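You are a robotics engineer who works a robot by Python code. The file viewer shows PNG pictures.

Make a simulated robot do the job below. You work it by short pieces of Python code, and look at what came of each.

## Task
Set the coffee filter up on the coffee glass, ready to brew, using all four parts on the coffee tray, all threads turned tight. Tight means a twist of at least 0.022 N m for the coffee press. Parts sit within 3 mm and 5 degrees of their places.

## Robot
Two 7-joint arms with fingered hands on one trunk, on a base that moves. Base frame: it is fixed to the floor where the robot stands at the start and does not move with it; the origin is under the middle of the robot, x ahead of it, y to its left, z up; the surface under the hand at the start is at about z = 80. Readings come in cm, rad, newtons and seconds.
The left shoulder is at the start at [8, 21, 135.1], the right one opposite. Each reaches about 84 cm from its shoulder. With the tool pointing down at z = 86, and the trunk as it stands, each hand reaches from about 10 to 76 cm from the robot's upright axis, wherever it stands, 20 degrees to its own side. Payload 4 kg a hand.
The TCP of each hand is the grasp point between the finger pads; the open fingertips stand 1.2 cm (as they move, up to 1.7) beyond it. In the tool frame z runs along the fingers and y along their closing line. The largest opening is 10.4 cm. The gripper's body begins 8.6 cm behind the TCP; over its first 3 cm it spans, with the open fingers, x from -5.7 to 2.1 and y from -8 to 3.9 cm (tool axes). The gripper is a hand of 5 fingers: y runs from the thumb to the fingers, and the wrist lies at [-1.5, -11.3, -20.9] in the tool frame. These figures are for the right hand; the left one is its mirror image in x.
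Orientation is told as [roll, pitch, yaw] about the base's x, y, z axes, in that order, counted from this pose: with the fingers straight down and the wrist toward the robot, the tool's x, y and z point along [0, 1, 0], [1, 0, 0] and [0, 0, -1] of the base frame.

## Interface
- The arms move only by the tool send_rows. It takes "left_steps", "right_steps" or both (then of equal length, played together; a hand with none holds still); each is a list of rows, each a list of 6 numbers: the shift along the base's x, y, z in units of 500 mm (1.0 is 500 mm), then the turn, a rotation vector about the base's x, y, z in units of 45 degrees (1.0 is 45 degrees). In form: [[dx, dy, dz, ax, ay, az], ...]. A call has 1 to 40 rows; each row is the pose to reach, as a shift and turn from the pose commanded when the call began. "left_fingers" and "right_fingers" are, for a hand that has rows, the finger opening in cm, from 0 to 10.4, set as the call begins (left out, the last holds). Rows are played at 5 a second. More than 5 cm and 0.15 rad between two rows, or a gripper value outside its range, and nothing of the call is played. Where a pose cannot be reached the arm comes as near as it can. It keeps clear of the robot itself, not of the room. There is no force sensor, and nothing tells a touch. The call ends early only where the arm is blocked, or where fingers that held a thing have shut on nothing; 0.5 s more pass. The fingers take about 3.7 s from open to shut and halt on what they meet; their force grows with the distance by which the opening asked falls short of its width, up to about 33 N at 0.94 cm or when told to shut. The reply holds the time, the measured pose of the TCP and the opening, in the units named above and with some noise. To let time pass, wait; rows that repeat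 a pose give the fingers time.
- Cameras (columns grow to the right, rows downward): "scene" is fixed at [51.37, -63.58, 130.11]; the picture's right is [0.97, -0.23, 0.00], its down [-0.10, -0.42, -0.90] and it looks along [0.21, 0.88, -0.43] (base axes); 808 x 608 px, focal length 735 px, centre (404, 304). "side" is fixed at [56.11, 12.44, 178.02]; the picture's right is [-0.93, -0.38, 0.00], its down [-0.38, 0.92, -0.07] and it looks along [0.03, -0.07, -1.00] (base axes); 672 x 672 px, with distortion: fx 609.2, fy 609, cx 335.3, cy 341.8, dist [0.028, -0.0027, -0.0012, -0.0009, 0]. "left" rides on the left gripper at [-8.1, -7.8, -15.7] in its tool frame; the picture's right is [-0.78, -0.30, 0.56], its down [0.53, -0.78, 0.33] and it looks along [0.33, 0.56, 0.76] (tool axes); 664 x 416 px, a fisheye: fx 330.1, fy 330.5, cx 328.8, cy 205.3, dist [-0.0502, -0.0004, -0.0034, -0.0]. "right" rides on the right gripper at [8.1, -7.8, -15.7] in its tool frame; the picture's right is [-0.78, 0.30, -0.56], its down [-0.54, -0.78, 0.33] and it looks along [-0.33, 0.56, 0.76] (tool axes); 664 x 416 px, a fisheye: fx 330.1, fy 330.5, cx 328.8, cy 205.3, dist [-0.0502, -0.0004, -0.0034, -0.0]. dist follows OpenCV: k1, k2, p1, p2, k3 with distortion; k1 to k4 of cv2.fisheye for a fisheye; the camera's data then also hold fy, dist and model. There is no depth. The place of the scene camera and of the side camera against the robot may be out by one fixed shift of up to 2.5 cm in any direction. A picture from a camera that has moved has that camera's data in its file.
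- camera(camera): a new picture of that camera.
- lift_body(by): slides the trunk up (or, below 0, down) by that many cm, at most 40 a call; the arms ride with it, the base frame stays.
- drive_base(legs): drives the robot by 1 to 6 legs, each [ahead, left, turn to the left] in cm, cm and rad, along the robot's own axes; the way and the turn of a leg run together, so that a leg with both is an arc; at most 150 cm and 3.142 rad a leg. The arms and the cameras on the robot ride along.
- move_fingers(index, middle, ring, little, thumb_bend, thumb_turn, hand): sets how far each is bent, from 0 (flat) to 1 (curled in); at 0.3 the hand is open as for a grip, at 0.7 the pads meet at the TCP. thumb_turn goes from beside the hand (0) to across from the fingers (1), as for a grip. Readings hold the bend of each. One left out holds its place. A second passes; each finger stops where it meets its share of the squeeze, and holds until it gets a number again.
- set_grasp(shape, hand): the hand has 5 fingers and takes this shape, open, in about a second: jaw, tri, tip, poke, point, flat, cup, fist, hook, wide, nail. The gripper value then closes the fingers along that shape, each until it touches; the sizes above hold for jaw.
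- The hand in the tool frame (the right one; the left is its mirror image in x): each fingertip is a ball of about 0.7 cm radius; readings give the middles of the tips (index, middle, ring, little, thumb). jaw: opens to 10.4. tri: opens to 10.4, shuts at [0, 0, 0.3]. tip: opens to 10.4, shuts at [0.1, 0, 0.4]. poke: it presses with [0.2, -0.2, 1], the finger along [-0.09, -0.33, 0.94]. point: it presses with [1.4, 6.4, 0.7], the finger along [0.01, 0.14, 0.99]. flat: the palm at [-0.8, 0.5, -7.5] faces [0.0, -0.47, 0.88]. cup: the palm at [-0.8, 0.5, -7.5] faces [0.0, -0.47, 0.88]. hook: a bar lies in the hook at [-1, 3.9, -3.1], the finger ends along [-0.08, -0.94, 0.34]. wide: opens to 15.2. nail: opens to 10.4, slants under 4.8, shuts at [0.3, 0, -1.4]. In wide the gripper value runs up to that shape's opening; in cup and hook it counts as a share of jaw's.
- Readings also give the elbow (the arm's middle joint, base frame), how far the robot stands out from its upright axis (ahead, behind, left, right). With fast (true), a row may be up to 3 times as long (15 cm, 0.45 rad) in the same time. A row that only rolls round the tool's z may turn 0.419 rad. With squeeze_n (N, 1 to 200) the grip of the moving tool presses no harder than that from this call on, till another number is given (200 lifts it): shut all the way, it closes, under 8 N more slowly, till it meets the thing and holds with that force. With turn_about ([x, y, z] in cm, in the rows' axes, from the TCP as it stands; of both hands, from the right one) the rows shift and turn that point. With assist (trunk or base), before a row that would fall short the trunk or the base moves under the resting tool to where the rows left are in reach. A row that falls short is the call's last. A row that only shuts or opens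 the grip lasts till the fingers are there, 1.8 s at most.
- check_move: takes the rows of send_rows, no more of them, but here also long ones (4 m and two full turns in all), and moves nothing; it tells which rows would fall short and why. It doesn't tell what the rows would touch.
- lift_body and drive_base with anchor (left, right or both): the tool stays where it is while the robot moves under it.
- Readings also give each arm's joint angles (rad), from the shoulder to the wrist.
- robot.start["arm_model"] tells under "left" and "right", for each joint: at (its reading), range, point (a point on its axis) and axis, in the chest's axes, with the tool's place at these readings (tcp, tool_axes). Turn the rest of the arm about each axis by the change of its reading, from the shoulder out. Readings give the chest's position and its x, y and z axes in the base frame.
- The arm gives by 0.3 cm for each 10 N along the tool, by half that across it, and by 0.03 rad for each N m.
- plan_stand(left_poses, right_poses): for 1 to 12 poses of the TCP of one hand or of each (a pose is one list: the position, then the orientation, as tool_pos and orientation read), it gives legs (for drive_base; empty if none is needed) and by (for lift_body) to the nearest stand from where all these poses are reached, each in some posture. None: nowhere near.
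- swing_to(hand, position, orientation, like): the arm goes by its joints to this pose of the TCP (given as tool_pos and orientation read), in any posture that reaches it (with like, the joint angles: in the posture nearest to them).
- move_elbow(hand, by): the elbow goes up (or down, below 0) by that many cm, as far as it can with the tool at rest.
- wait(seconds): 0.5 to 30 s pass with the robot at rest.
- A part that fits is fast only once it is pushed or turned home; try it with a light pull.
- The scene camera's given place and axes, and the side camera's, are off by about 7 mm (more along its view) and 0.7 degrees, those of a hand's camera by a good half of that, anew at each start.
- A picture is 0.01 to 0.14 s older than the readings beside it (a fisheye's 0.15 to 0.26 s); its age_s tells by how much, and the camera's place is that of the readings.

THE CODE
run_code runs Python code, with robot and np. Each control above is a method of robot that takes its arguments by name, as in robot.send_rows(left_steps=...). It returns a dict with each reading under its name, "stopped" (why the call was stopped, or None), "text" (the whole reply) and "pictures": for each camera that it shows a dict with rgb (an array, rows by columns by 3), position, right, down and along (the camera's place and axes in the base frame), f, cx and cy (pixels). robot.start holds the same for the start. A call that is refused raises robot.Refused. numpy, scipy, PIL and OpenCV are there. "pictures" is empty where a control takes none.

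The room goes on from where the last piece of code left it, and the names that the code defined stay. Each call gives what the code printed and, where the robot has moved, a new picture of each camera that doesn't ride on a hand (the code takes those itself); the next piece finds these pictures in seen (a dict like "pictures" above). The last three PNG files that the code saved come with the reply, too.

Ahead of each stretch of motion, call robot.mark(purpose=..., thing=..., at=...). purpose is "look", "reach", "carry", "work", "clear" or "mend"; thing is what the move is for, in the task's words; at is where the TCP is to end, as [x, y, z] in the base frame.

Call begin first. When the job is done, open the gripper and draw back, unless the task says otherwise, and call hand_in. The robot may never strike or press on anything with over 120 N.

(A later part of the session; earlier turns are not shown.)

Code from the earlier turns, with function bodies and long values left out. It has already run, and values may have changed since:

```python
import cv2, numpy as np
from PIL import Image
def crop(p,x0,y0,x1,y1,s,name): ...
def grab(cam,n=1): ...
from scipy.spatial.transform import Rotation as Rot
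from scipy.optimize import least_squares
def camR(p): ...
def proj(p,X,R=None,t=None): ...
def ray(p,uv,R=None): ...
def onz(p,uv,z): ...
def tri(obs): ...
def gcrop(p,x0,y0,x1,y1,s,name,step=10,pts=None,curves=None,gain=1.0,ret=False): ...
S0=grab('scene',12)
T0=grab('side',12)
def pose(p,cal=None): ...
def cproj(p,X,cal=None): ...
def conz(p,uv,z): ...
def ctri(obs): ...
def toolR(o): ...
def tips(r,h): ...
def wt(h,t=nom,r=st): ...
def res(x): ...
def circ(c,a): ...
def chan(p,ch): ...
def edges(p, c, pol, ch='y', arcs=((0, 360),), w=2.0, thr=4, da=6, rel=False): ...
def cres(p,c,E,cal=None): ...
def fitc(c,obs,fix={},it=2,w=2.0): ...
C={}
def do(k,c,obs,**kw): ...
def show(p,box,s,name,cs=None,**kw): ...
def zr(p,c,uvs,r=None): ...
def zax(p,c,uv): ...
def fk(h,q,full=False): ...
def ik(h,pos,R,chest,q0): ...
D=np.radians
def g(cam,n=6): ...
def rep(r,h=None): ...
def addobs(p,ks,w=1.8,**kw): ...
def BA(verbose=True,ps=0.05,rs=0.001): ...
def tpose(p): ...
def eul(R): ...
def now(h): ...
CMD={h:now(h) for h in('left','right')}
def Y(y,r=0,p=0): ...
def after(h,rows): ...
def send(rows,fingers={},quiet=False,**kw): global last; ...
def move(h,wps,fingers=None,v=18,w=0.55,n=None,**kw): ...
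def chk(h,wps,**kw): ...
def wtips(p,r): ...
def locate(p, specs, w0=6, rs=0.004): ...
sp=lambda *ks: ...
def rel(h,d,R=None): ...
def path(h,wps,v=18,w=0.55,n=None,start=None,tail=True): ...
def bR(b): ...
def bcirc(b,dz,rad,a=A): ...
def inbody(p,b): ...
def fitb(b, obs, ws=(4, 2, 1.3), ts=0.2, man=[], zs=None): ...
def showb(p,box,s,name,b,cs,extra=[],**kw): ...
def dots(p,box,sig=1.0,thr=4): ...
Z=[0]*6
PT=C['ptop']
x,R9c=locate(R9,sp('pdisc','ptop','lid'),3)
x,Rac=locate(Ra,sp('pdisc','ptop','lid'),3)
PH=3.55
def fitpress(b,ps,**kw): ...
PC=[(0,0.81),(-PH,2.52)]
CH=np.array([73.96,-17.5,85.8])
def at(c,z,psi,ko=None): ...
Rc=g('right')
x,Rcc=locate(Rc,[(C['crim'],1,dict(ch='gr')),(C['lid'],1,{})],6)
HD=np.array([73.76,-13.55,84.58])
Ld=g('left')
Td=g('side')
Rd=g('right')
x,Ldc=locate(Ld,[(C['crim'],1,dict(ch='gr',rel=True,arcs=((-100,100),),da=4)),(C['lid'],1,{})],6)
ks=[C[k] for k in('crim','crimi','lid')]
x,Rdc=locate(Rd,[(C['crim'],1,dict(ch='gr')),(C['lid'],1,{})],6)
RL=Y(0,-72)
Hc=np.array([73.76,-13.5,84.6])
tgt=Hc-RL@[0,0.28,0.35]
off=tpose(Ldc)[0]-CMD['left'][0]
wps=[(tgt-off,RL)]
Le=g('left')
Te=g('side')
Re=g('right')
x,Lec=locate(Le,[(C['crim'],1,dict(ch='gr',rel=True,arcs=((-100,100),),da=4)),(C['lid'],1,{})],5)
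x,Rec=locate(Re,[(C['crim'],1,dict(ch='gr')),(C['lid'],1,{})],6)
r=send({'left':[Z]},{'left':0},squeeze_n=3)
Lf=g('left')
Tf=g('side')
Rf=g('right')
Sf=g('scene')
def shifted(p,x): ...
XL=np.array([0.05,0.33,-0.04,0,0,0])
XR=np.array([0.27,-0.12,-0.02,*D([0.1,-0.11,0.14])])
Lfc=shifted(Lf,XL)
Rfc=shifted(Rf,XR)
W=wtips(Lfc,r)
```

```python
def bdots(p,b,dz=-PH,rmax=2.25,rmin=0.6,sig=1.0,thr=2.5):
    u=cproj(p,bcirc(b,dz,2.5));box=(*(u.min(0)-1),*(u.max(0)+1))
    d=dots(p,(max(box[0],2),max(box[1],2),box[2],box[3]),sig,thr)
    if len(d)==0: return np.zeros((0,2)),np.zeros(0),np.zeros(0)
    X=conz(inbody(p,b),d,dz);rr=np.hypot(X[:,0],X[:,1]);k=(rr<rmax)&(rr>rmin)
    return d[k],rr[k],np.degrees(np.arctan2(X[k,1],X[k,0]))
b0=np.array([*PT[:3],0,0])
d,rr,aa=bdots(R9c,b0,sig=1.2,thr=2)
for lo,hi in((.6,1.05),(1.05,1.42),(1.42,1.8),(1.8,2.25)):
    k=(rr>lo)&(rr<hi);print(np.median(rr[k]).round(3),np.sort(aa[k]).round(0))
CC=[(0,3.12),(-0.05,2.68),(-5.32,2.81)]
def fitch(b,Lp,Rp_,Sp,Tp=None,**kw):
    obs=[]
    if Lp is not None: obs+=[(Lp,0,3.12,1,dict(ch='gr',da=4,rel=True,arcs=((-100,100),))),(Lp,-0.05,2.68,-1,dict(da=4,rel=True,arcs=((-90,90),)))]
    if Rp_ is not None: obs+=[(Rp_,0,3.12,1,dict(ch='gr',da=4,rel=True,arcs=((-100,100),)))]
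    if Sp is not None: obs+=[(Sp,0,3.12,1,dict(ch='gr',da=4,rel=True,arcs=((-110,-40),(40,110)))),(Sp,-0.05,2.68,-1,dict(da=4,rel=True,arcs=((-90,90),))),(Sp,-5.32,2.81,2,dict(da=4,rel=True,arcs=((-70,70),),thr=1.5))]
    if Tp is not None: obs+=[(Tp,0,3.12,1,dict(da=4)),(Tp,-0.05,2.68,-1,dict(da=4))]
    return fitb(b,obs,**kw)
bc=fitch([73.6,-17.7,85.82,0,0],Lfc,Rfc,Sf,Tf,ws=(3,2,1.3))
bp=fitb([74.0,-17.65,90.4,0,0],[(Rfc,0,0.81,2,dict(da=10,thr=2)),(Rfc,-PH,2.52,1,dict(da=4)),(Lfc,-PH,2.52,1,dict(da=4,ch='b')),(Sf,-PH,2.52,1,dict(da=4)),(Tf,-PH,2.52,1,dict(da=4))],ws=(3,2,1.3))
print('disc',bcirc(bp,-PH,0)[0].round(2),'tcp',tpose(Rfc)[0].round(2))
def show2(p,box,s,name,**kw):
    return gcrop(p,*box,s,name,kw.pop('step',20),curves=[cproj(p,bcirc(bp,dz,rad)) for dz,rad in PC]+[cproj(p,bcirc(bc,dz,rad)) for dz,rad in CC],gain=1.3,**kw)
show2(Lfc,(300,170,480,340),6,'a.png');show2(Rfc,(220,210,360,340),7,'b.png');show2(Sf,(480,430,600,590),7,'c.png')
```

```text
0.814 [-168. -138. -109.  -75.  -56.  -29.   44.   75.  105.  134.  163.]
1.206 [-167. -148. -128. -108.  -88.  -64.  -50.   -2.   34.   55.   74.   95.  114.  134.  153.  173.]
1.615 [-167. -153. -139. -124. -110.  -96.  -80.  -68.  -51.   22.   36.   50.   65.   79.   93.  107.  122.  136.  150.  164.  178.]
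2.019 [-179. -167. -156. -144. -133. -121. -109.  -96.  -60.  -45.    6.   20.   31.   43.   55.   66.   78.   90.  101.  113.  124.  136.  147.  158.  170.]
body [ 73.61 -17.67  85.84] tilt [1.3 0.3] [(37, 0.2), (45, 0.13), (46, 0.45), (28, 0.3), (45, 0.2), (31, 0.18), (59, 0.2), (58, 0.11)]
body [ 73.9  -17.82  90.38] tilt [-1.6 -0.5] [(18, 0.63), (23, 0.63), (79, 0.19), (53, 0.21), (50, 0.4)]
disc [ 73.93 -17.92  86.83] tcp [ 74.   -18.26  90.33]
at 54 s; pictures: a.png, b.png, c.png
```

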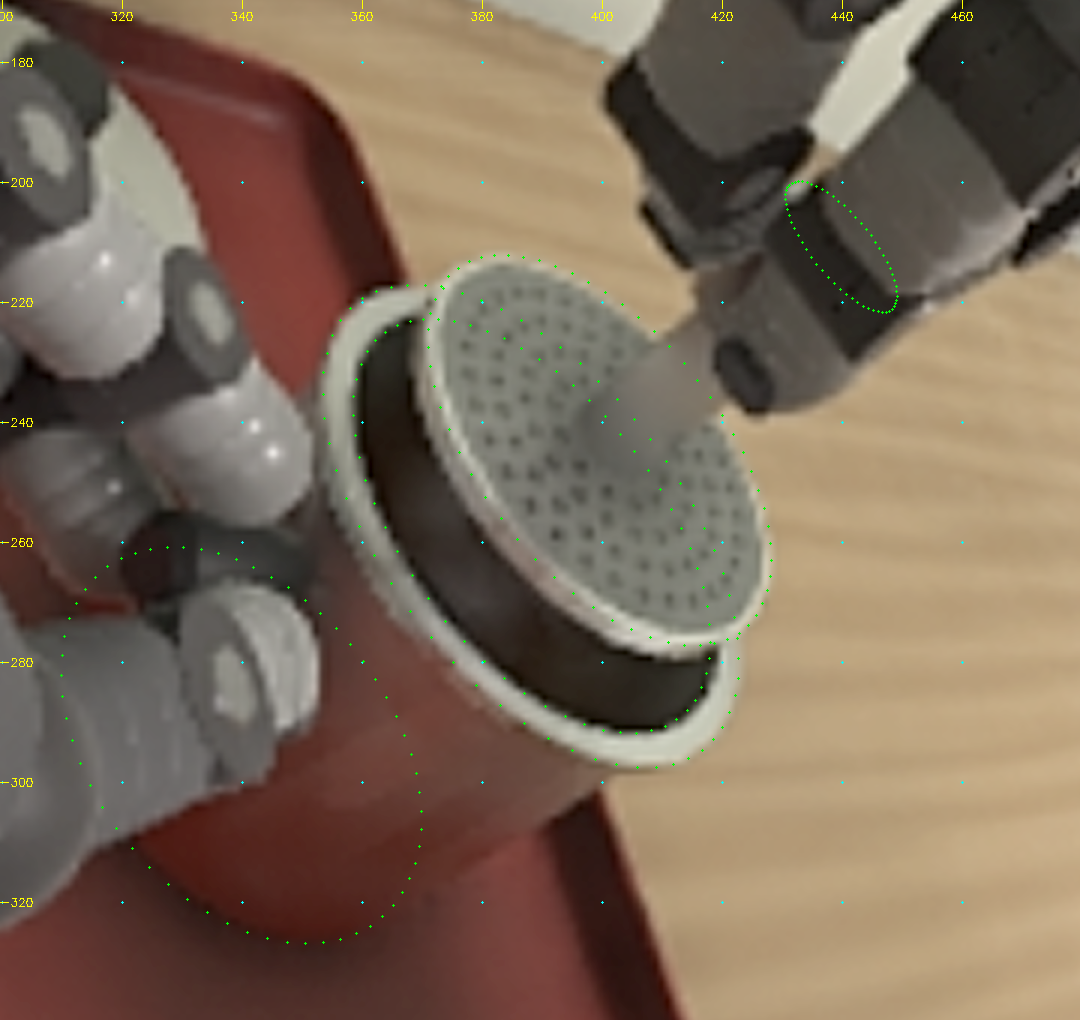

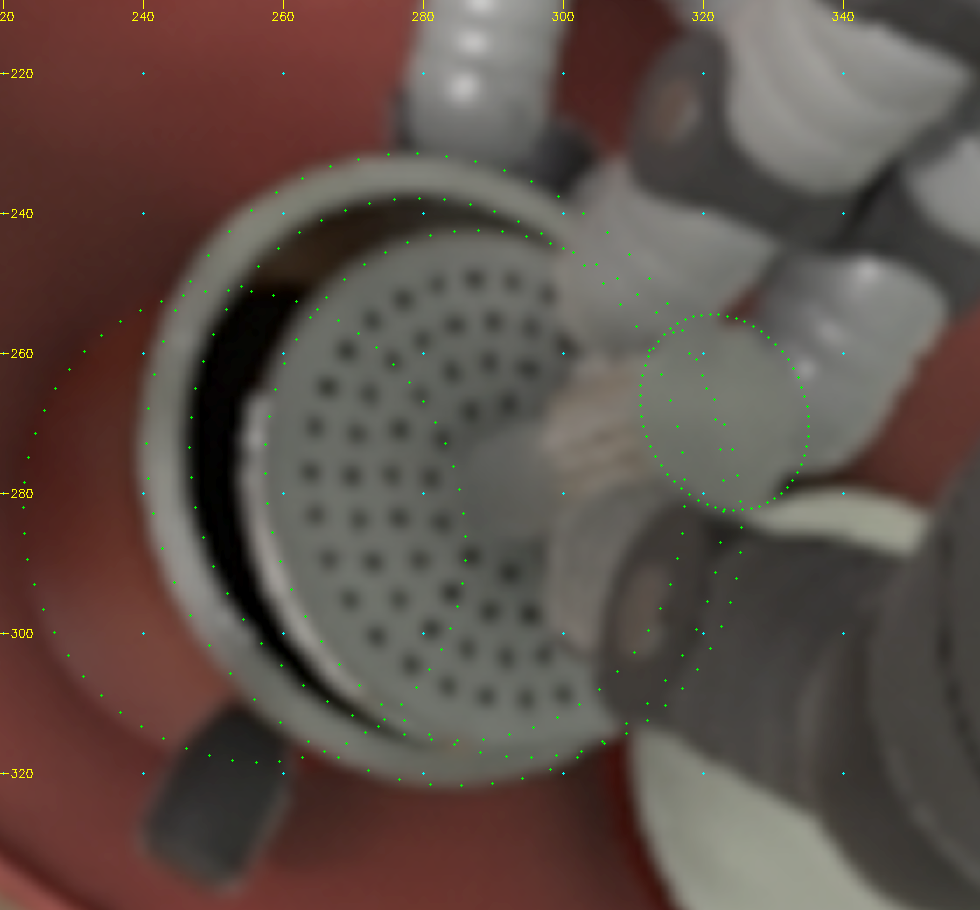

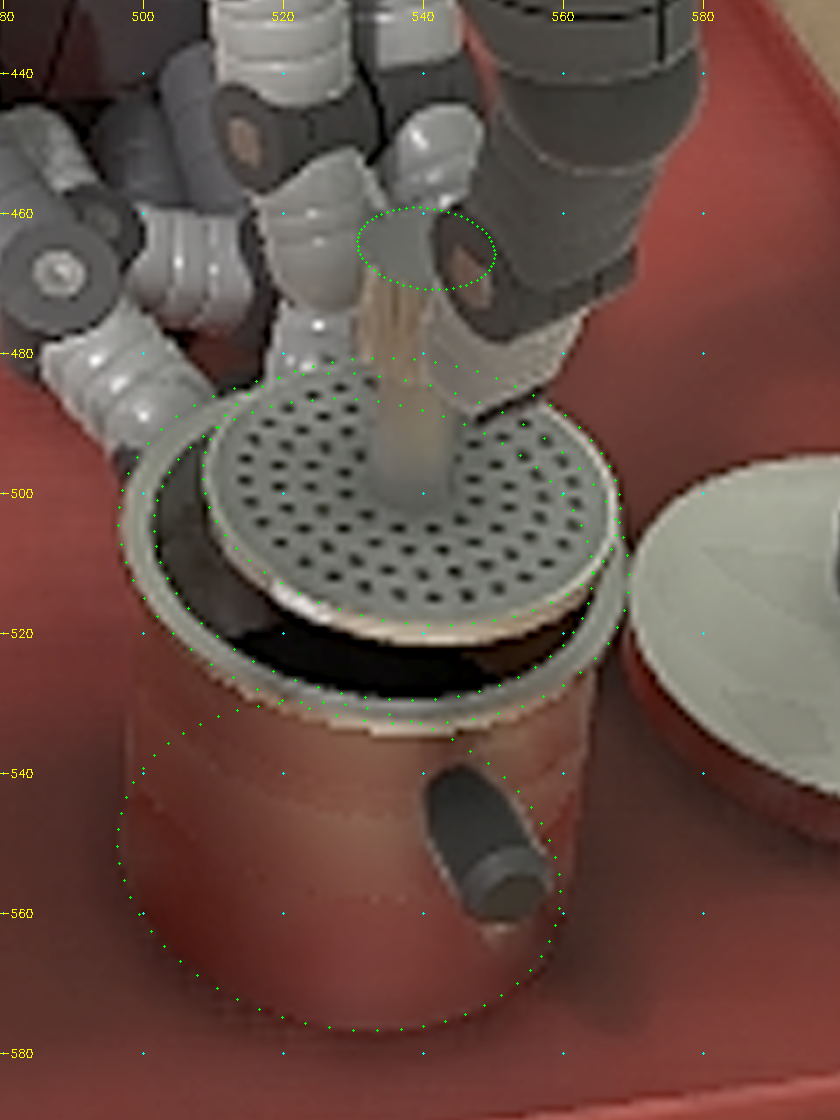

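```python
from scipy.spatial import cKDTree
RN=[12,18,25,31];RR=np.array([0.805,1.208,1.61,2.013]);RPH=np.array([133.6,133.6,135.8,135.5]);HZ=-3.6
def holes(th,rr=None,ph=None,hz=None):
    rr=RR if rr is None else rr;ph=RPH if ph is None else ph
    return np.concatenate([circ([0,0,HZ if hz is None else hz,r_],D(p_+th+np.arange(n)*360/n)) for n,r_,p_ in zip(RN,rr,ph)])
def hw(b,th,**k): return np.array(b[:3])+holes(th,**k)@bR(b).T
DS={'right':dict(sig=1.3,thr=2.0),'left':dict(sig=0.9,thr=3.0),'scene':dict(sig=0.9,thr=6),'side':dict(sig=0.8,thr=5)}
def spin(p,b,**kw):
    d,rr,aa=bdots(p,b,HZ,**{**DS[p['name']],**kw})
    if len(d)<4: return None
    Q=np.c_[rr*np.cos(D(aa)),rr*np.sin(D(aa))];ths=np.arange(0,360,1.0);sc=[]
    for th in ths:
        H=holes(th)[:,:2];tr_=cKDTree(H);dd,i=tr_.query(Q);k=dd<0.15
        sh=np.median((Q-H[i])[k],0) if k.sum()>3 else 0
        dd,i=tr_.query(Q-sh);sc.append(np.exp(-(dd/0.045)**2/2).sum())
    sc=np.array(sc);o=np.argsort(-sc);best=ths[o[0]];alt=[i for i in o if abs((ths[i]-best+180)%360-180)>6][0]
    return best,round(sc[o[0]],1),'alt',ths[alt],round(sc[alt],1),'of',len(d)
def fitholes(b,th,ps,man=[],free=False,ts=0.1):
    x=np.r_[b,th]
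    for tol in(2.5,1.5,1.0):
        M=[]
        for p in ps:
            d,_,_=bdots(p,x[:5],HZ,**DS[p['name']])
            if len(d):
                dd,i=cKDTree(cproj(p,hw(x[:5],x[5]))).query(d);k=dd<tol;M.append((p,d[k],i[k]))
        def f(x):
            e=np.concatenate([(cproj(p,hw(x[:5],x[5]))[i]-d).ravel() for p,d,i in M]+[cres(inbody(p,x[:5]),[0,0,dz,rad],np.array(E,float)) for p,dz,rad,E in man])/0.4
            return np.r_[np.sign(e)*np.sqrt(np.log1p(e*e))*0.5,x[3:5]/ts,(x[:3]-b[:3])/1.0]
        s=least_squares(f,x,x_scale=[1,1,1,.3,.3,30]);x=s.x
    print('press top',x[:3].round(2),'tilt',np.degrees(x[3:5]).round(1),'disc',bcirc(x,HZ,0)[0].round(2),'spin',x[5].round(1),[(p['name'],len(d),float(np.abs(cproj(p,hw(x[:5],x[5]))[i]-d).mean().round(2)) if len(d) else None) for p,d,i in M])
    return x[:5],x[5]
for p in(R9c,Rac,S0,T0):print(p['name'],spin(p,b0))
# refine the model on the tray views
M=[]
for p in(R9c,Rac,S0,T0):
    d,_,_=bdots(p,b0,HZ,**DS[p['name']]);dd,i=cKDTree(cproj(p,hw(b0,0))).query(d);k=dd<1.3;M.append((p,d[k],i[k]))
s=least_squares(lambda x:np.concatenate([(cproj(p,hw(b0+[x[9],x[10],0,0,0],0,rr=x[:4],ph=x[4:8],hz=x[8]))[i]-d).ravel() for p,d,i in M]),np.r_[RR,RPH,HZ,0,0],loss='soft_l1',f_scale=0.3)
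print(s.x.round(3));RR=s.x[:4];RPH=s.x[4:8];HZ=s.x[8]
for p in(Rfc,Lfc,Sf,Tf):print(p['name'],spin(p,bp))
```

```text
right (np.float64(0.0), np.float64(59.3), 'alt', np.float64(58.0), np.float64(53.9), 'of', 74)
right (np.float64(0.0), np.float64(55.8), 'alt', np.float64(58.0), np.float64(51.2), 'of', 71)
scene (np.float64(0.0), np.float64(49.2), 'alt', np.float64(302.0), np.float64(46.3), 'of', 77)
side (np.float64(0.0), np.float64(49.8), 'alt', np.float64(58.0), np.float64(47.9), 'of', 71)
[  0.795   1.203   1.603   2.011 133.301 133.547 135.833 135.368  -3.559  -0.006   0.007]
right (np.float64(73.0), np.float64(51.9), 'alt', np.float64(15.0), np.float64(48.1), 'of', 67)
left (np.float64(73.0), np.float64(61.6), 'alt', np.float64(15.0), np.float64(57.7), 'of', 91)
scene (np.float64(73.0), np.float64(67.5), 'alt', np.float64(131.0), np.float64(62.7), 'of', 80)
side (np.float64(73.0), np.float64(28.3), 'alt', np.float64(15.0), np.float64(27.3), 'of', 54)
at 54 s; pictures: none, as the robot has not moved
```

```python
bp,TH=fitholes(bp,73,[Rfc,Lfc,Sf,Tf])
for ps in([Rfc],[Lfc],[Sf,Tf],[Lfc,Sf,Tf],[Rfc,Sf]):fitholes(bp,TH,ps)
print('post',bcirc(bc,-2.95,0)[0].round(2))
fitch(bc,Lfc,None,Sf,Tf);fitch(bc,None,None,Sf,Tf);fitch(bc,None,Rfc,Sf,None)
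print(CMD['right'][0],tpose(Rf)[0],eul(tpose(Rf)[1]))
show2(Rfc,(290,240,350,300),14,'b.png')
```

```text
press top [ 73.92 -17.85  90.39] tilt [-1.  -0.1] disc [ 73.93 -17.91  86.83] spin 73.2 [('right', 35, 0.51), ('left', 76, 0.18), ('scene', 75, 0.1), ('side', 44, 0.19)]
press top [ 73.86 -17.86  90.35] tilt [-0.9 -0.3] disc [ 73.87 -17.92  86.79] spin 73.6 [('right', 55, 0.1)]
press top [ 73.95 -17.87  90.36] tilt [-1.3 -0.2] disc [ 73.96 -17.95  86.81] spin 73.3 [('left', 77, 0.16)]
press top [ 73.93 -17.83  90.37] tilt [-1.1  0. ] disc [ 73.93 -17.9   86.82] spin 73.5 [('scene', 75, 0.09), ('side', 44, 0.19)]
press top [ 73.92 -17.84  90.39] tilt [-1.1 -0.1] disc [ 73.93 -17.91  86.83] spin 73.3 [('left', 77, 0.17), ('scene', 75, 0.1), ('side', 45, 0.21)]
press top [ 73.84 -17.88  90.43] tilt [-1.3 -0.4] disc [ 73.87 -17.96  86.87] spin 73.1 [('right', 55, 0.22), ('scene', 74, 0.24)]
post [ 73.59 -17.6   82.9 ]
body [ 73.62 -17.67  85.84] tilt [1.2 0.2] [(38, 0.18), (45, 0.12), (27, 0.23), (45, 0.2), (30, 0.17), (59, 0.1), (58, 0.2)]
body [ 73.61 -17.68  85.86] tilt [ 1.3 -0. ] [(28, 0.31), (45, 0.19), (28, 0.15), (59, 0.19), (58, 0.2)]
body [ 73.55 -17.71  85.91] tilt [ 1.2 -0.3] [(47, 0.2), (27, 0.42), (44, 0.21), (29, 0.12)]
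[ 74.02649125 -17.9157871   90.3       ] [ 73.73117496 -18.14071741  90.35142796] [ 0.23 -0.1  95.01]
at 54 s; pictures: b.png
```

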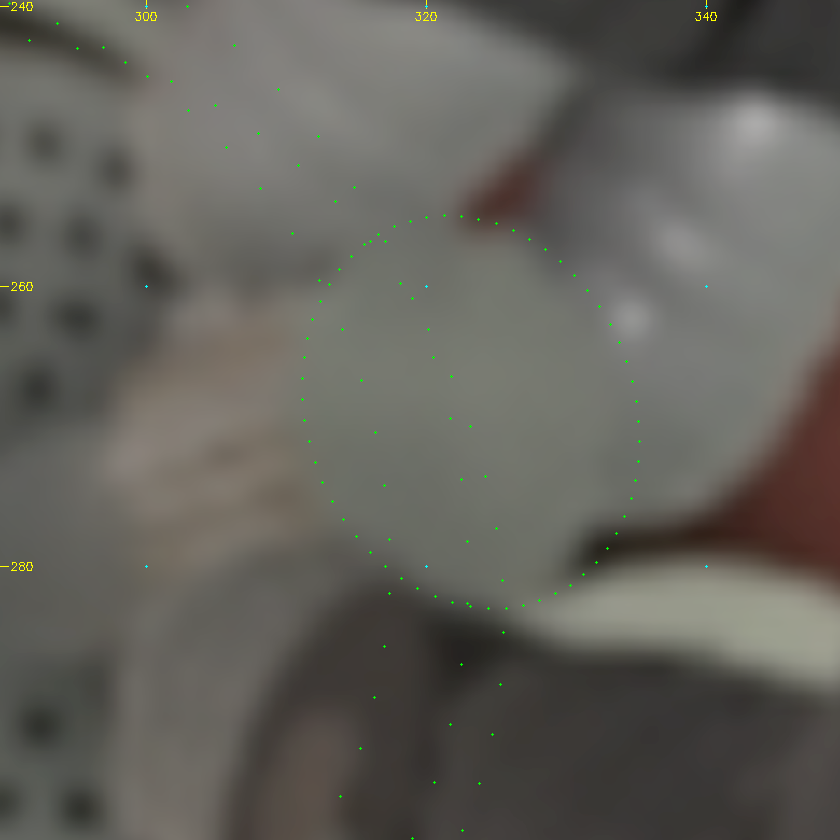

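```python
robot.mark(purpose='carry',thing='coffee press into the filter chamber',at=[73.65,-17.95,86.5])
def look(fit=True,dz=0,dth=0,pics=True):
    global Lq,Rq,Sq,Tq,Lqc,Rqc,bc,bp,TH,XR,XL
    Lq=g('left');Rq=g('right');Sq=g('scene');Tq=g('side')
    Lqc=shifted(Lq,XL)
    bc=fitch(bc,Lqc,None,Sq,Tq,ws=(3,2,1.3))
    XR,Rqc=locate(Rq,[([*bc[:3],3.12],1,dict(ch='gr',da=3,rel=True,arcs=((-110,110),))),([*bc[:2],bc[2]-0.05,2.68],-1,dict(da=3,rel=True,arcs=((-90,90),)))],6,rs=0.002)
    print('tcp',tpose(Rqc)[0].round(2),'minus cmd',(tpose(Rqc)[0]-CMD['right'][0]).round(2))
def pics():
    show2(Lqc,(320,180,470,320),7,'a.png');show2(Rqc,(250,200,390,335),7,'b.png');show2(Sq,(475,450,595,590),7,'c.png')
r=move('right',[rel('right',[-0.30,0.24,-0.55])],v=2)
look()
bp,TH=fitholes(bp+[-0.3,0.24,-0.55,0,0],TH,[Lqc,Sq,Tq]);print(spin(Sq,bp))
pics()
```

```text
right t 55.7 n 4 stop None at [ 73.64 -17.72  89.8 ] [ 0.22 -0.12 95.09] err [-0.09 -0.05  0.05] [0.1  0.23 0.09] gap 0.58
body [ 73.63 -17.68  85.85] tilt [1.3 0.2] [(39, 0.2), (45, 0.1), (25, 0.3), (45, 0.2), (30, 0.15), (61, 0.1), (54, 0.3)]
shift [ 0.23 -0.19 -0.03] turn [ 0.   -0.01 -0.  ] [(66, np.float64(0.2)), (60, np.float64(0.1))]
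tcp [ 73.87 -17.91  89.76] minus cmd [ 0.15 -0.23  0.01]
press top [ 73.69 -17.55  89.91] tilt [-1.1 -0.2] disc [ 73.7  -17.62  86.35] spin 73.3 [('left', 77, 0.2), ('scene', 75, 0.12), ('side', 44, 0.24)]
(np.float64(73.0), np.float64(65.5), 'alt', np.float64(132.0), np.float64(61.4), 'of', 80)
at 56 s; pictures: scene, side, a.png, b.png, c.png
```

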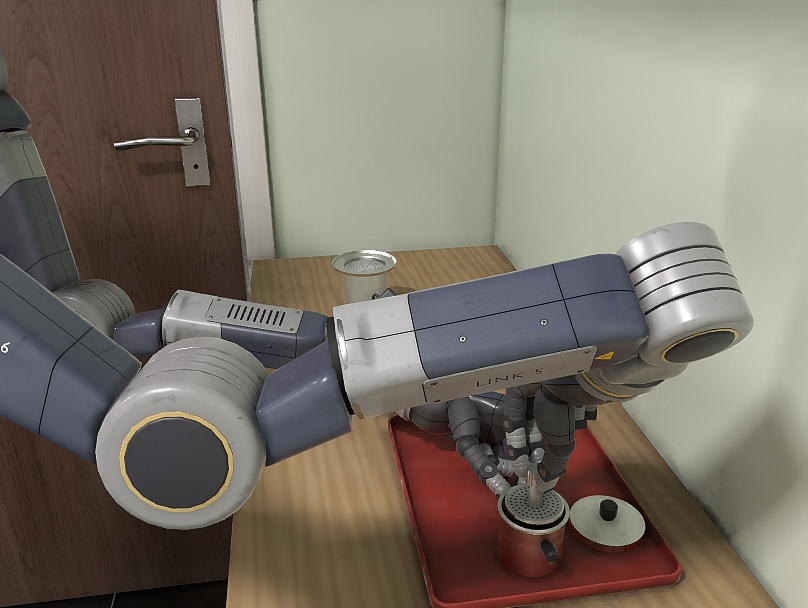

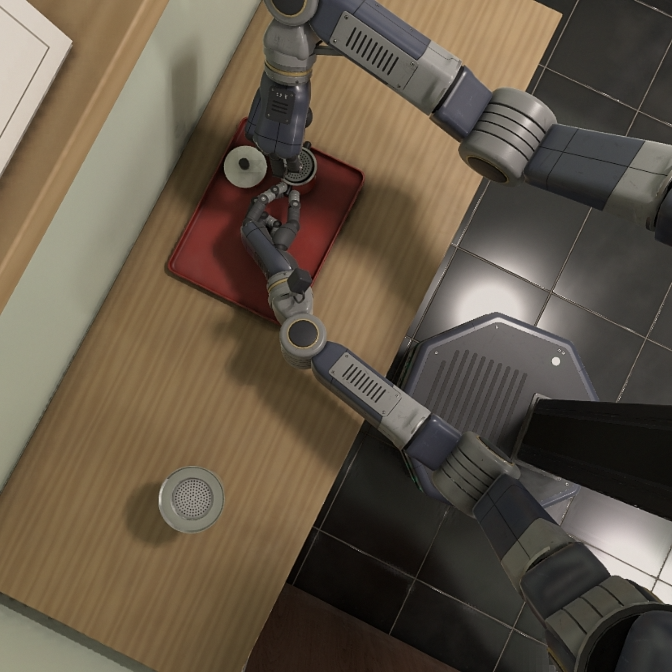

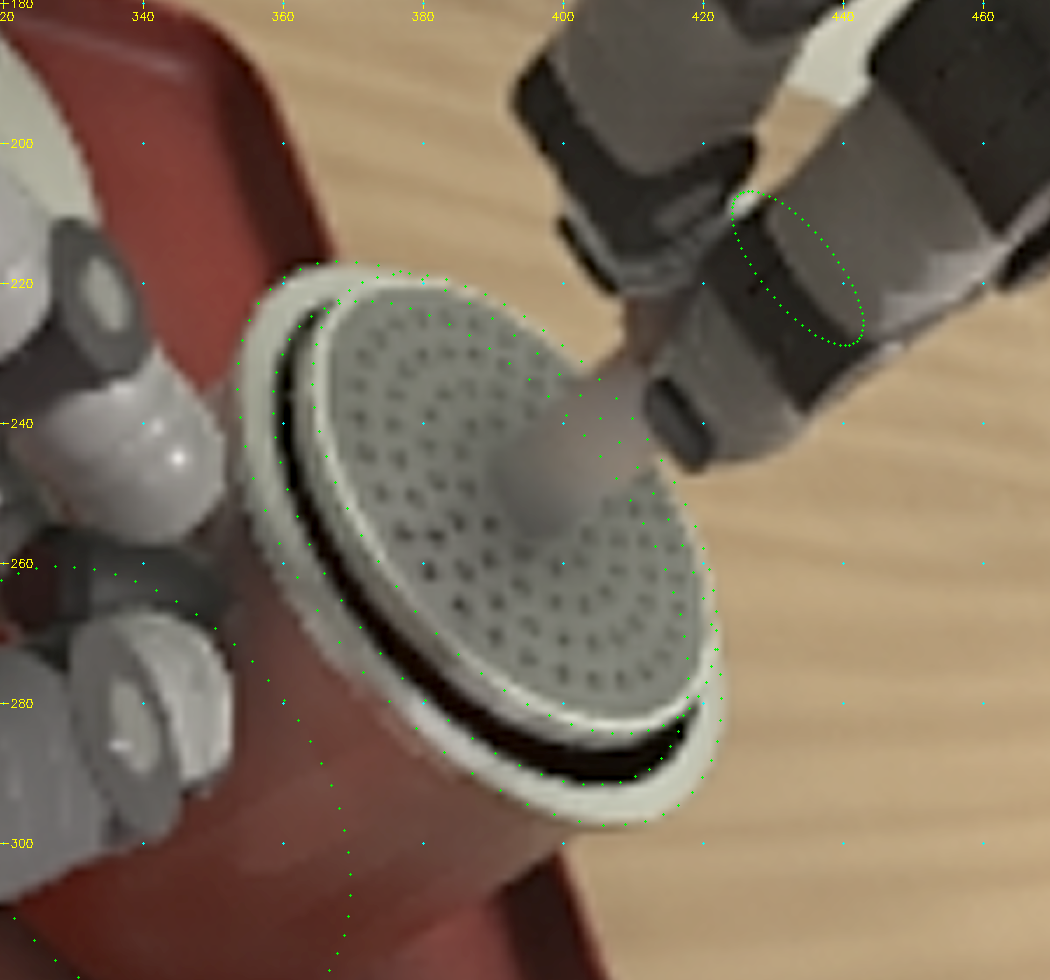

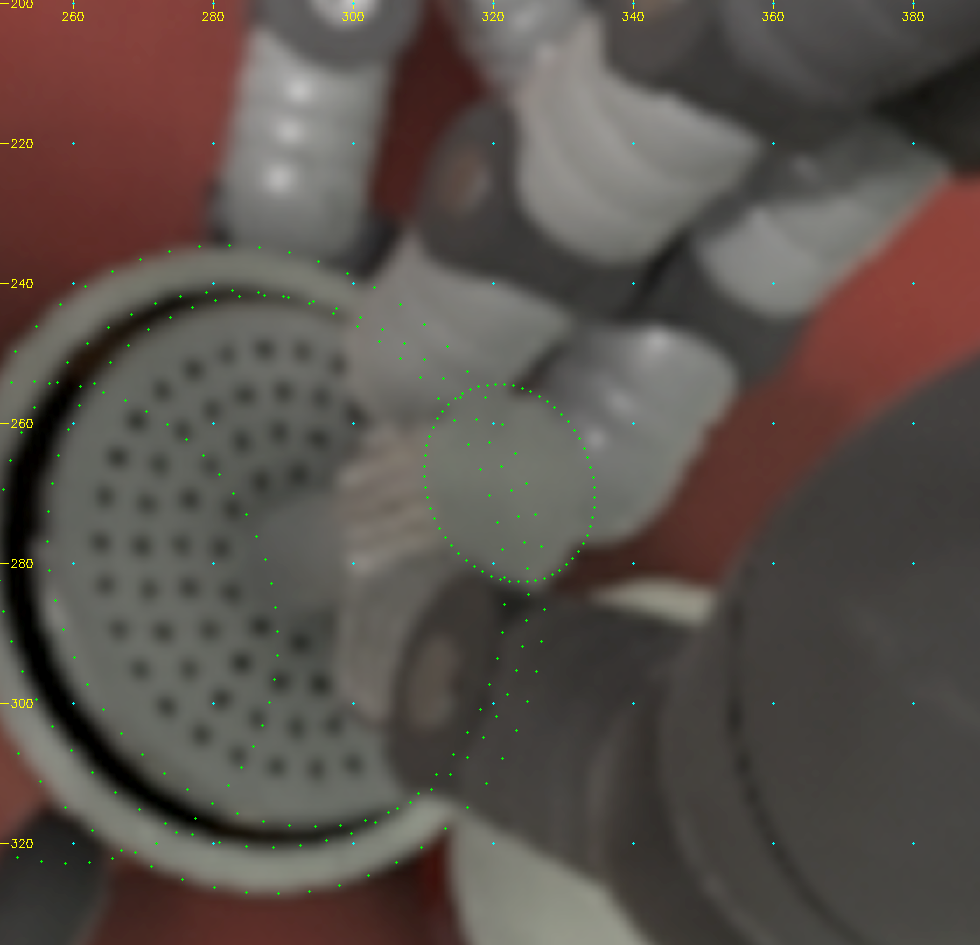

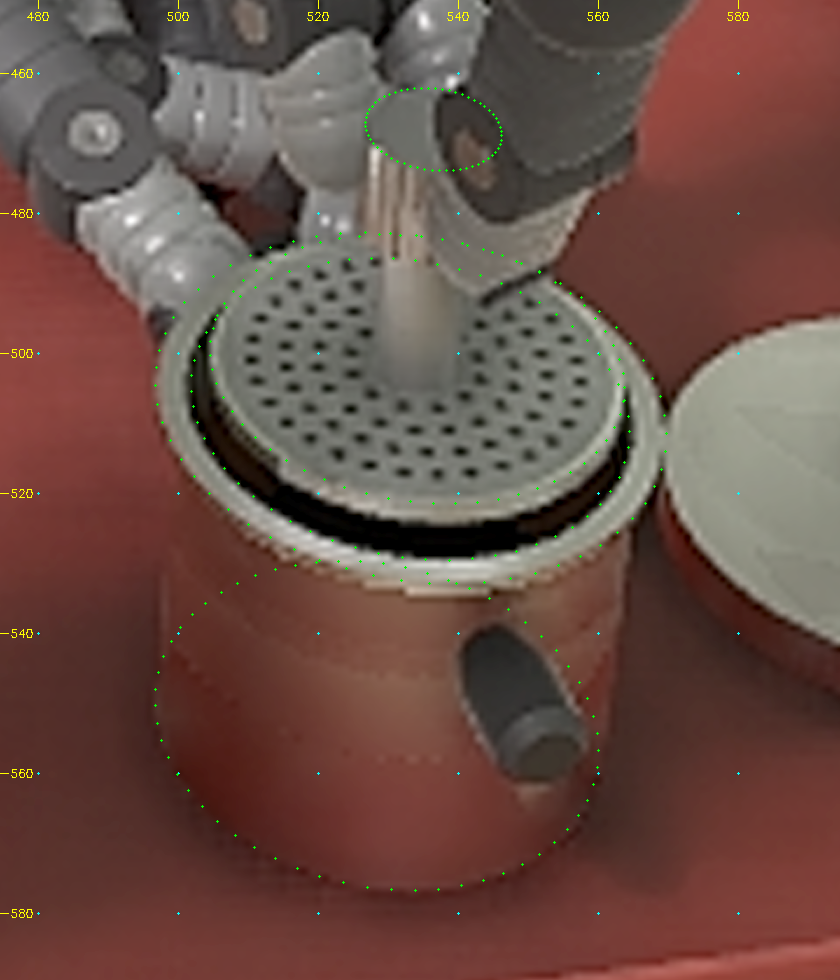

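```python
r=move('right',[rel('right',[-0.04,-0.03,-0.8]),rel('right',[-0.04,0,-3.2])],v=3)
look()
bp,TH=fitholes(bp+[-0.05,0,-3.25,0,0],TH,[Rqc,Tq]);print(spin(Rqc,bp))
t,R=tpose(Rqc);print('top in tool',(R.T@(bp[:3]-t)).round(2),'disc in tool',(R.T@(bcirc(bp,HZ,0)[0]-t)).round(2))
pics()
```

```text
right t 57.8 n 8 stop None at [ 73.59 -17.61  86.48] [ 0.25 -0.11 95.1 ] err [-0.1   0.07 -0.07] [0.08 0.26 0.1 ] gap 0.76
body [ 73.63 -17.65  85.84] tilt [1.3 0.3] [(34, 0.22), (39, 0.18), (28, 0.33), (45, 0.29), (30, 0.14), (50, 0.1), (49, 0.31)]
shift [ 0.16 -0.23  0.09] turn [ 0. -0. -0.] [(59, np.float64(0.2)), (58, np.float64(0.43))]
tcp [ 73.75 -17.84  86.57] minus cmd [ 0.06 -0.16  0.02]
press top [ 73.54 -17.44  86.73] tilt [-3.1 -1.1] disc [ 73.61 -17.64  83.18] spin 72.3 [('right', 10, 0.32), ('side', 20, 0.36)]
(np.float64(13.0), np.float64(8.4), 'alt', np.float64(72.0), np.float64(8.2), 'of', 46)
top in tool [ 0.18  0.41 -0.16] disc in tool [0.11 0.21 3.4 ]
at 58 s; pictures: scene, side, a.png, b.png, c.png
```

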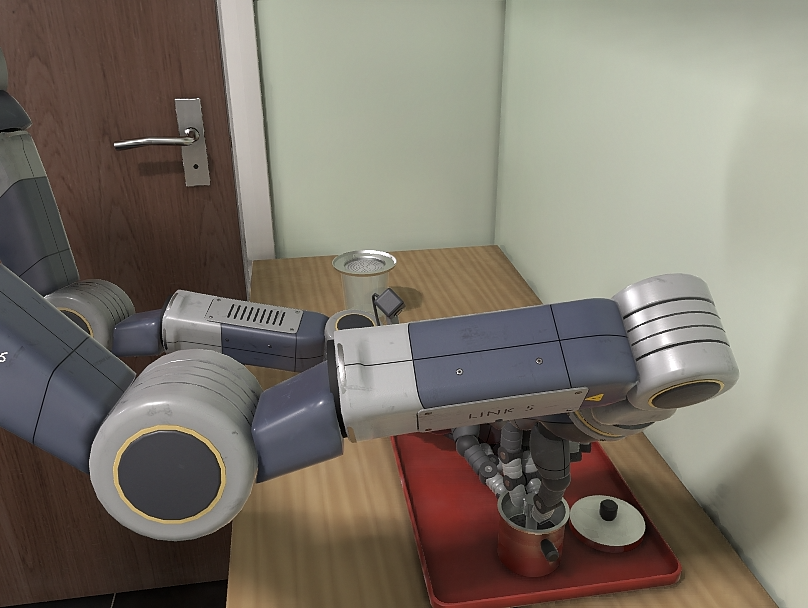

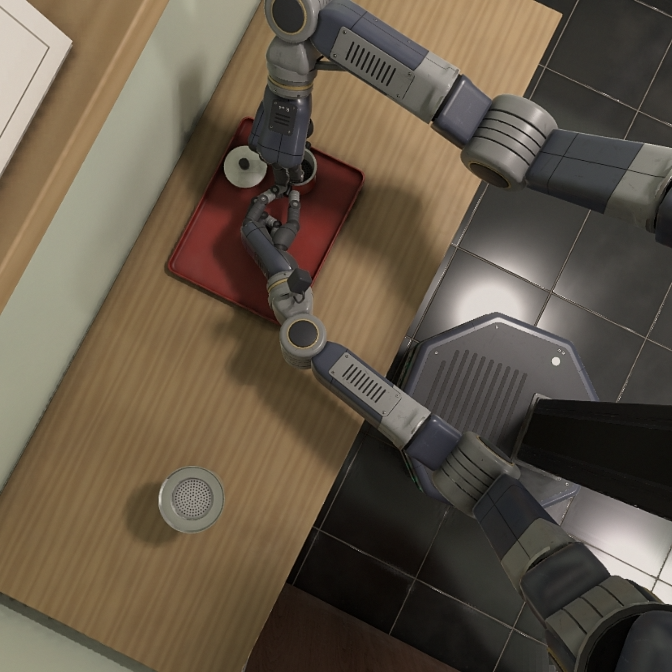

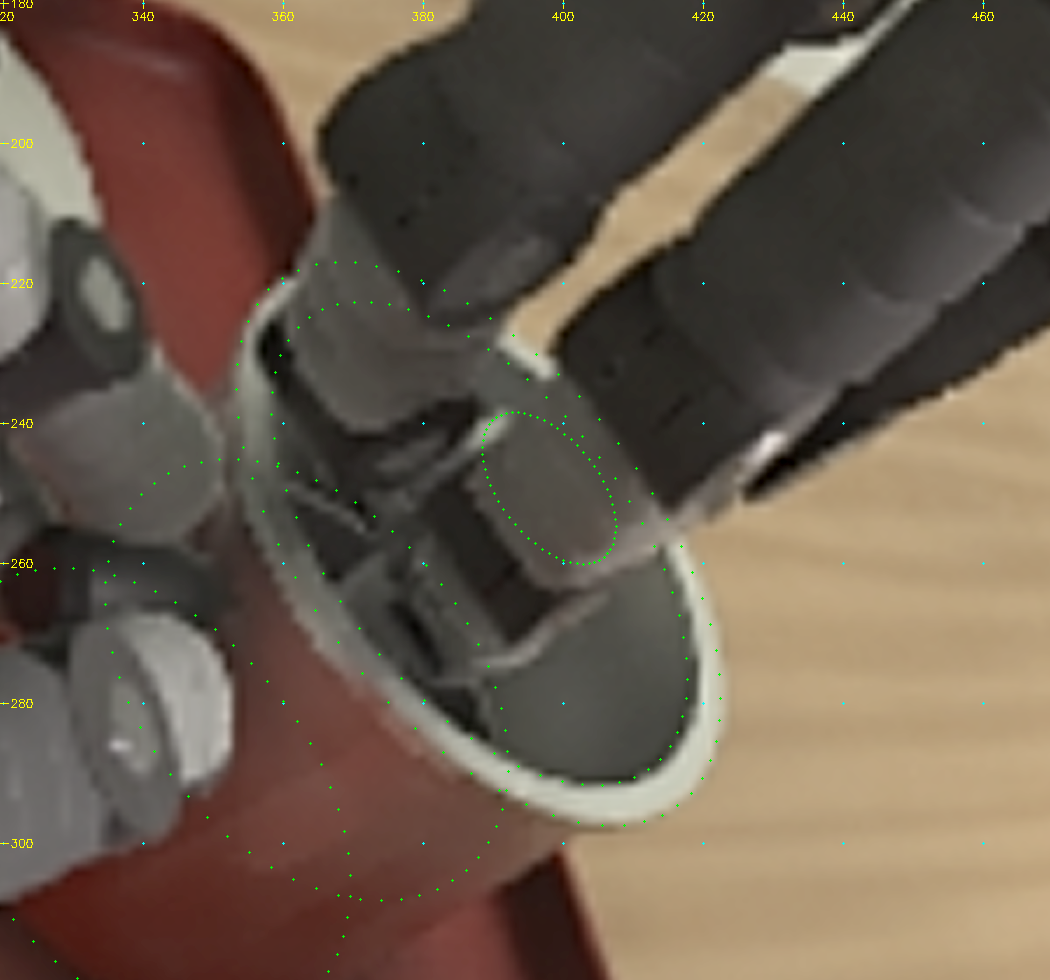

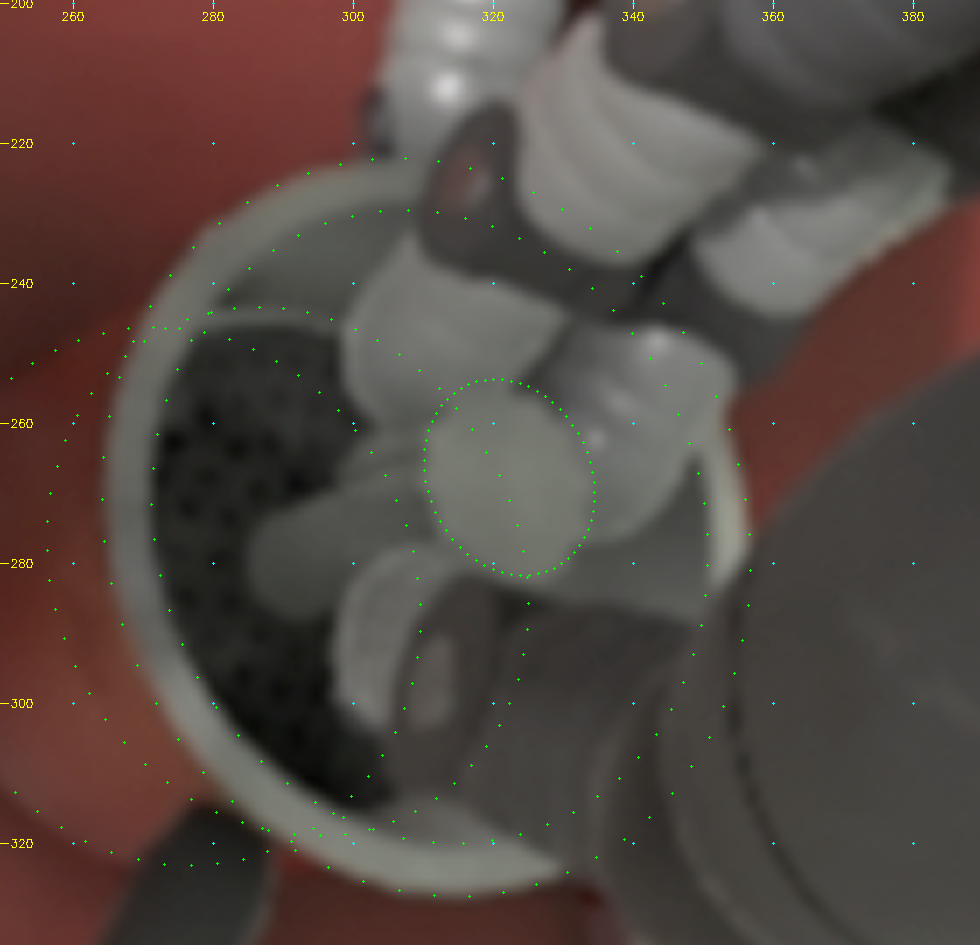

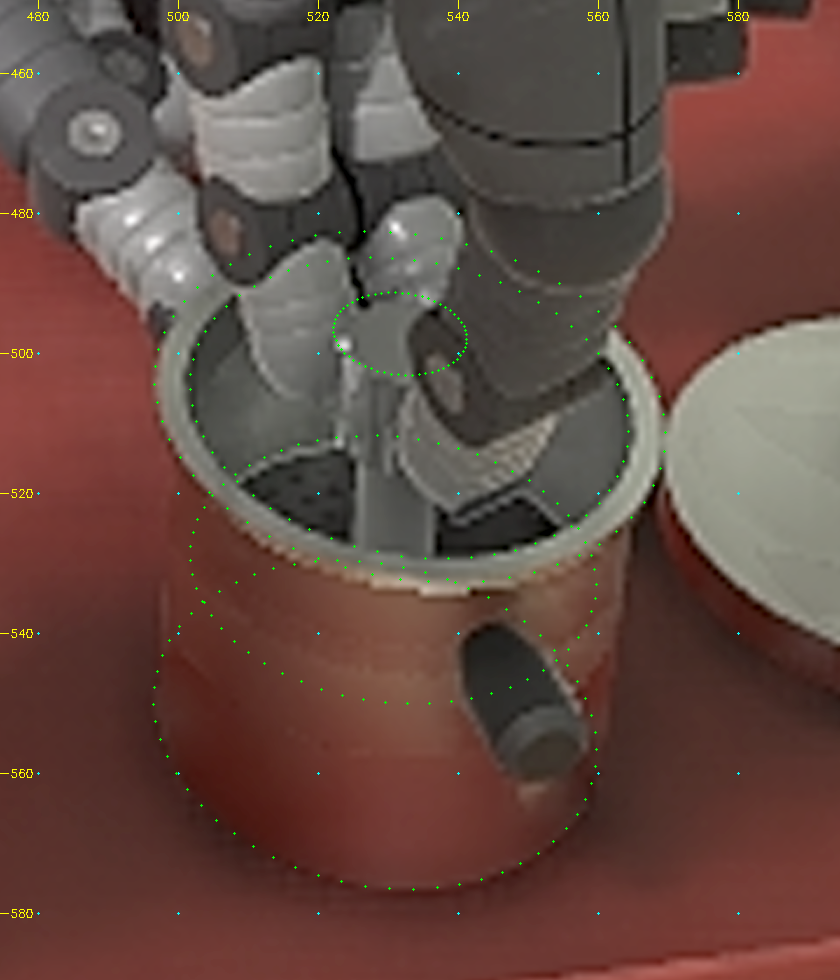

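```python
from scipy.ndimage import gaussian_laplace
def gf(cam,n=24):
    r=robot.camera(camera=cam);p=dict(r['pictures'][cam]);acc=p['rgb'].astype(np.float32)
    for i in range(n-1):acc+=robot.camera(camera=cam)['pictures'][cam]['rgb']
    p['F']=acc/n;p['rgb']=np.clip(acc/n+.5,0,255).astype(np.uint8);p['name']=cam;return p
def look():
    global Lq,Rq,Sq,Tq,Lqc,Rqc,bc,bp,TH,XR,XL
    Lq=gf('left',8);Rq=gf('right');Sq=gf('scene',12);Tq=gf('side',12)
    Lqc=shifted(Lq,XL)
    bc=fitch(bc,Lqc,None,Sq,Tq,ws=(3,2,1.3))
    XR,Rqc=locate(Rq,[([*bc[:3],3.12],1,dict(ch='gr',da=3,rel=True,arcs=((-110,110),))),([*bc[:2],bc[2]-0.05,2.68],-1,dict(da=3,rel=True,arcs=((-90,90),)))],6,rs=0.002)
    print('tcp',tpose(Rqc)[0].round(2),'minus cmd',(tpose(Rqc)[0]-CMD['right'][0]).round(2),'left',tpose(Lq)[0].round(2),eul(tpose(Lq)[1]))
def enh(p,box,s,hi=90):
    q=dict(p);q['rgb']=np.clip(p['F']*255/hi,0,255).astype(np.uint8);return gcrop(q,*box,s,'',10,ret=True)
Rprev=gf('right');Sprev=gf('scene',12)
robot.mark(purpose='work',thing='coffee press',at=[73.7,-17.7,86.1])
r=move('right',[rel('right',[0.02,-0.02,-0.32])],v=1.5);rep(r,'right')
look()
Image.fromarray(np.hstack([enh(p,(260,220,360,330),6,130) for p in(Rprev,Rq)])).save('a.png')
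Image.fromarray(np.hstack([enh(p,(495,470,570,540),8,160) for p in(Sprev,Sq)])).save('b.png')
def pshift(p,q,box):
    a=p['F'].mean(2).astype(np.float32);b_=q['F'].mean(2).astype(np.float32);x0,y0,x1,y1=box
    Wm=np.array([[1,0,x0],[0,1,y0]],np.float32)
    try:
        c,Wm=cv2.findTransformECC(a[y0:y1,x0:x1],b_,Wm,cv2.MOTION_TRANSLATION,(3,100,1e-6),None,1);return (Wm[:,2]-[x0,y0]).round(2),round(c,3)
    except Exception as e: return None
print('stem in hand',pshift(Rprev,Rq,(279,266,296,292)),'scene: disc edge',pshift(Sprev,Sq,(511,509,521,520)),'thumb',pshift(Sprev,Sq,(534,495,556,520)))
```

```text
right t 58.7 n 4 stop None at [ 73.5  -17.77  86.27] [ 0.13 -0.18 95.07] err [-0.21 -0.07  0.04] [0.17 0.15 0.07] gap 0.75
t 58.7 stopped None
right [73.44, -17.8, 86.26] [0.001, 0.0, 1.661] gap 0.75 q [0.25, 1.049, -0.176, 0.627, 0.796, -1.791, -1.705] elbow [46.34, -24.51, 102.86]
  tips [[0.94, 1.04, 0.4], [-0.9, 1.05, 0.37], [-2.59, -0.49, -6.59], [-3.73, -0.5, -7.05], [-0.04, -1.2, 0.3]] [0.67, 0.68, 1.0, 1.0, 0.67, 1.0]
body [ 73.65 -17.58  85.81] tilt [0.7 0.4] [(35, 0.3), (33, 0.2), (27, 0.3), (45, 0.29), (31, 0.17), (49, 0.1), (46, 0.25)]
shift [ 0.26 -0.15  0.14] turn [ 0.01 -0.   -0.  ] [(56, np.float64(0.21)), (54, np.float64(0.28))]
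tcp [ 73.76 -17.92  86.4 ] minus cmd [ 0.05 -0.23  0.17] left [ 73.44 -13.36  84.7 ] [-71.9    0.19   0.1 ]
stem in hand (array([ 1.18, -0.96]), 0.984) scene: disc edge (array([-0.54,  0.74]), 0.877) thumb (array([0.08, 2.58]), 0.922)
at 59 s; pictures: scene, side, a.png, b.png
```

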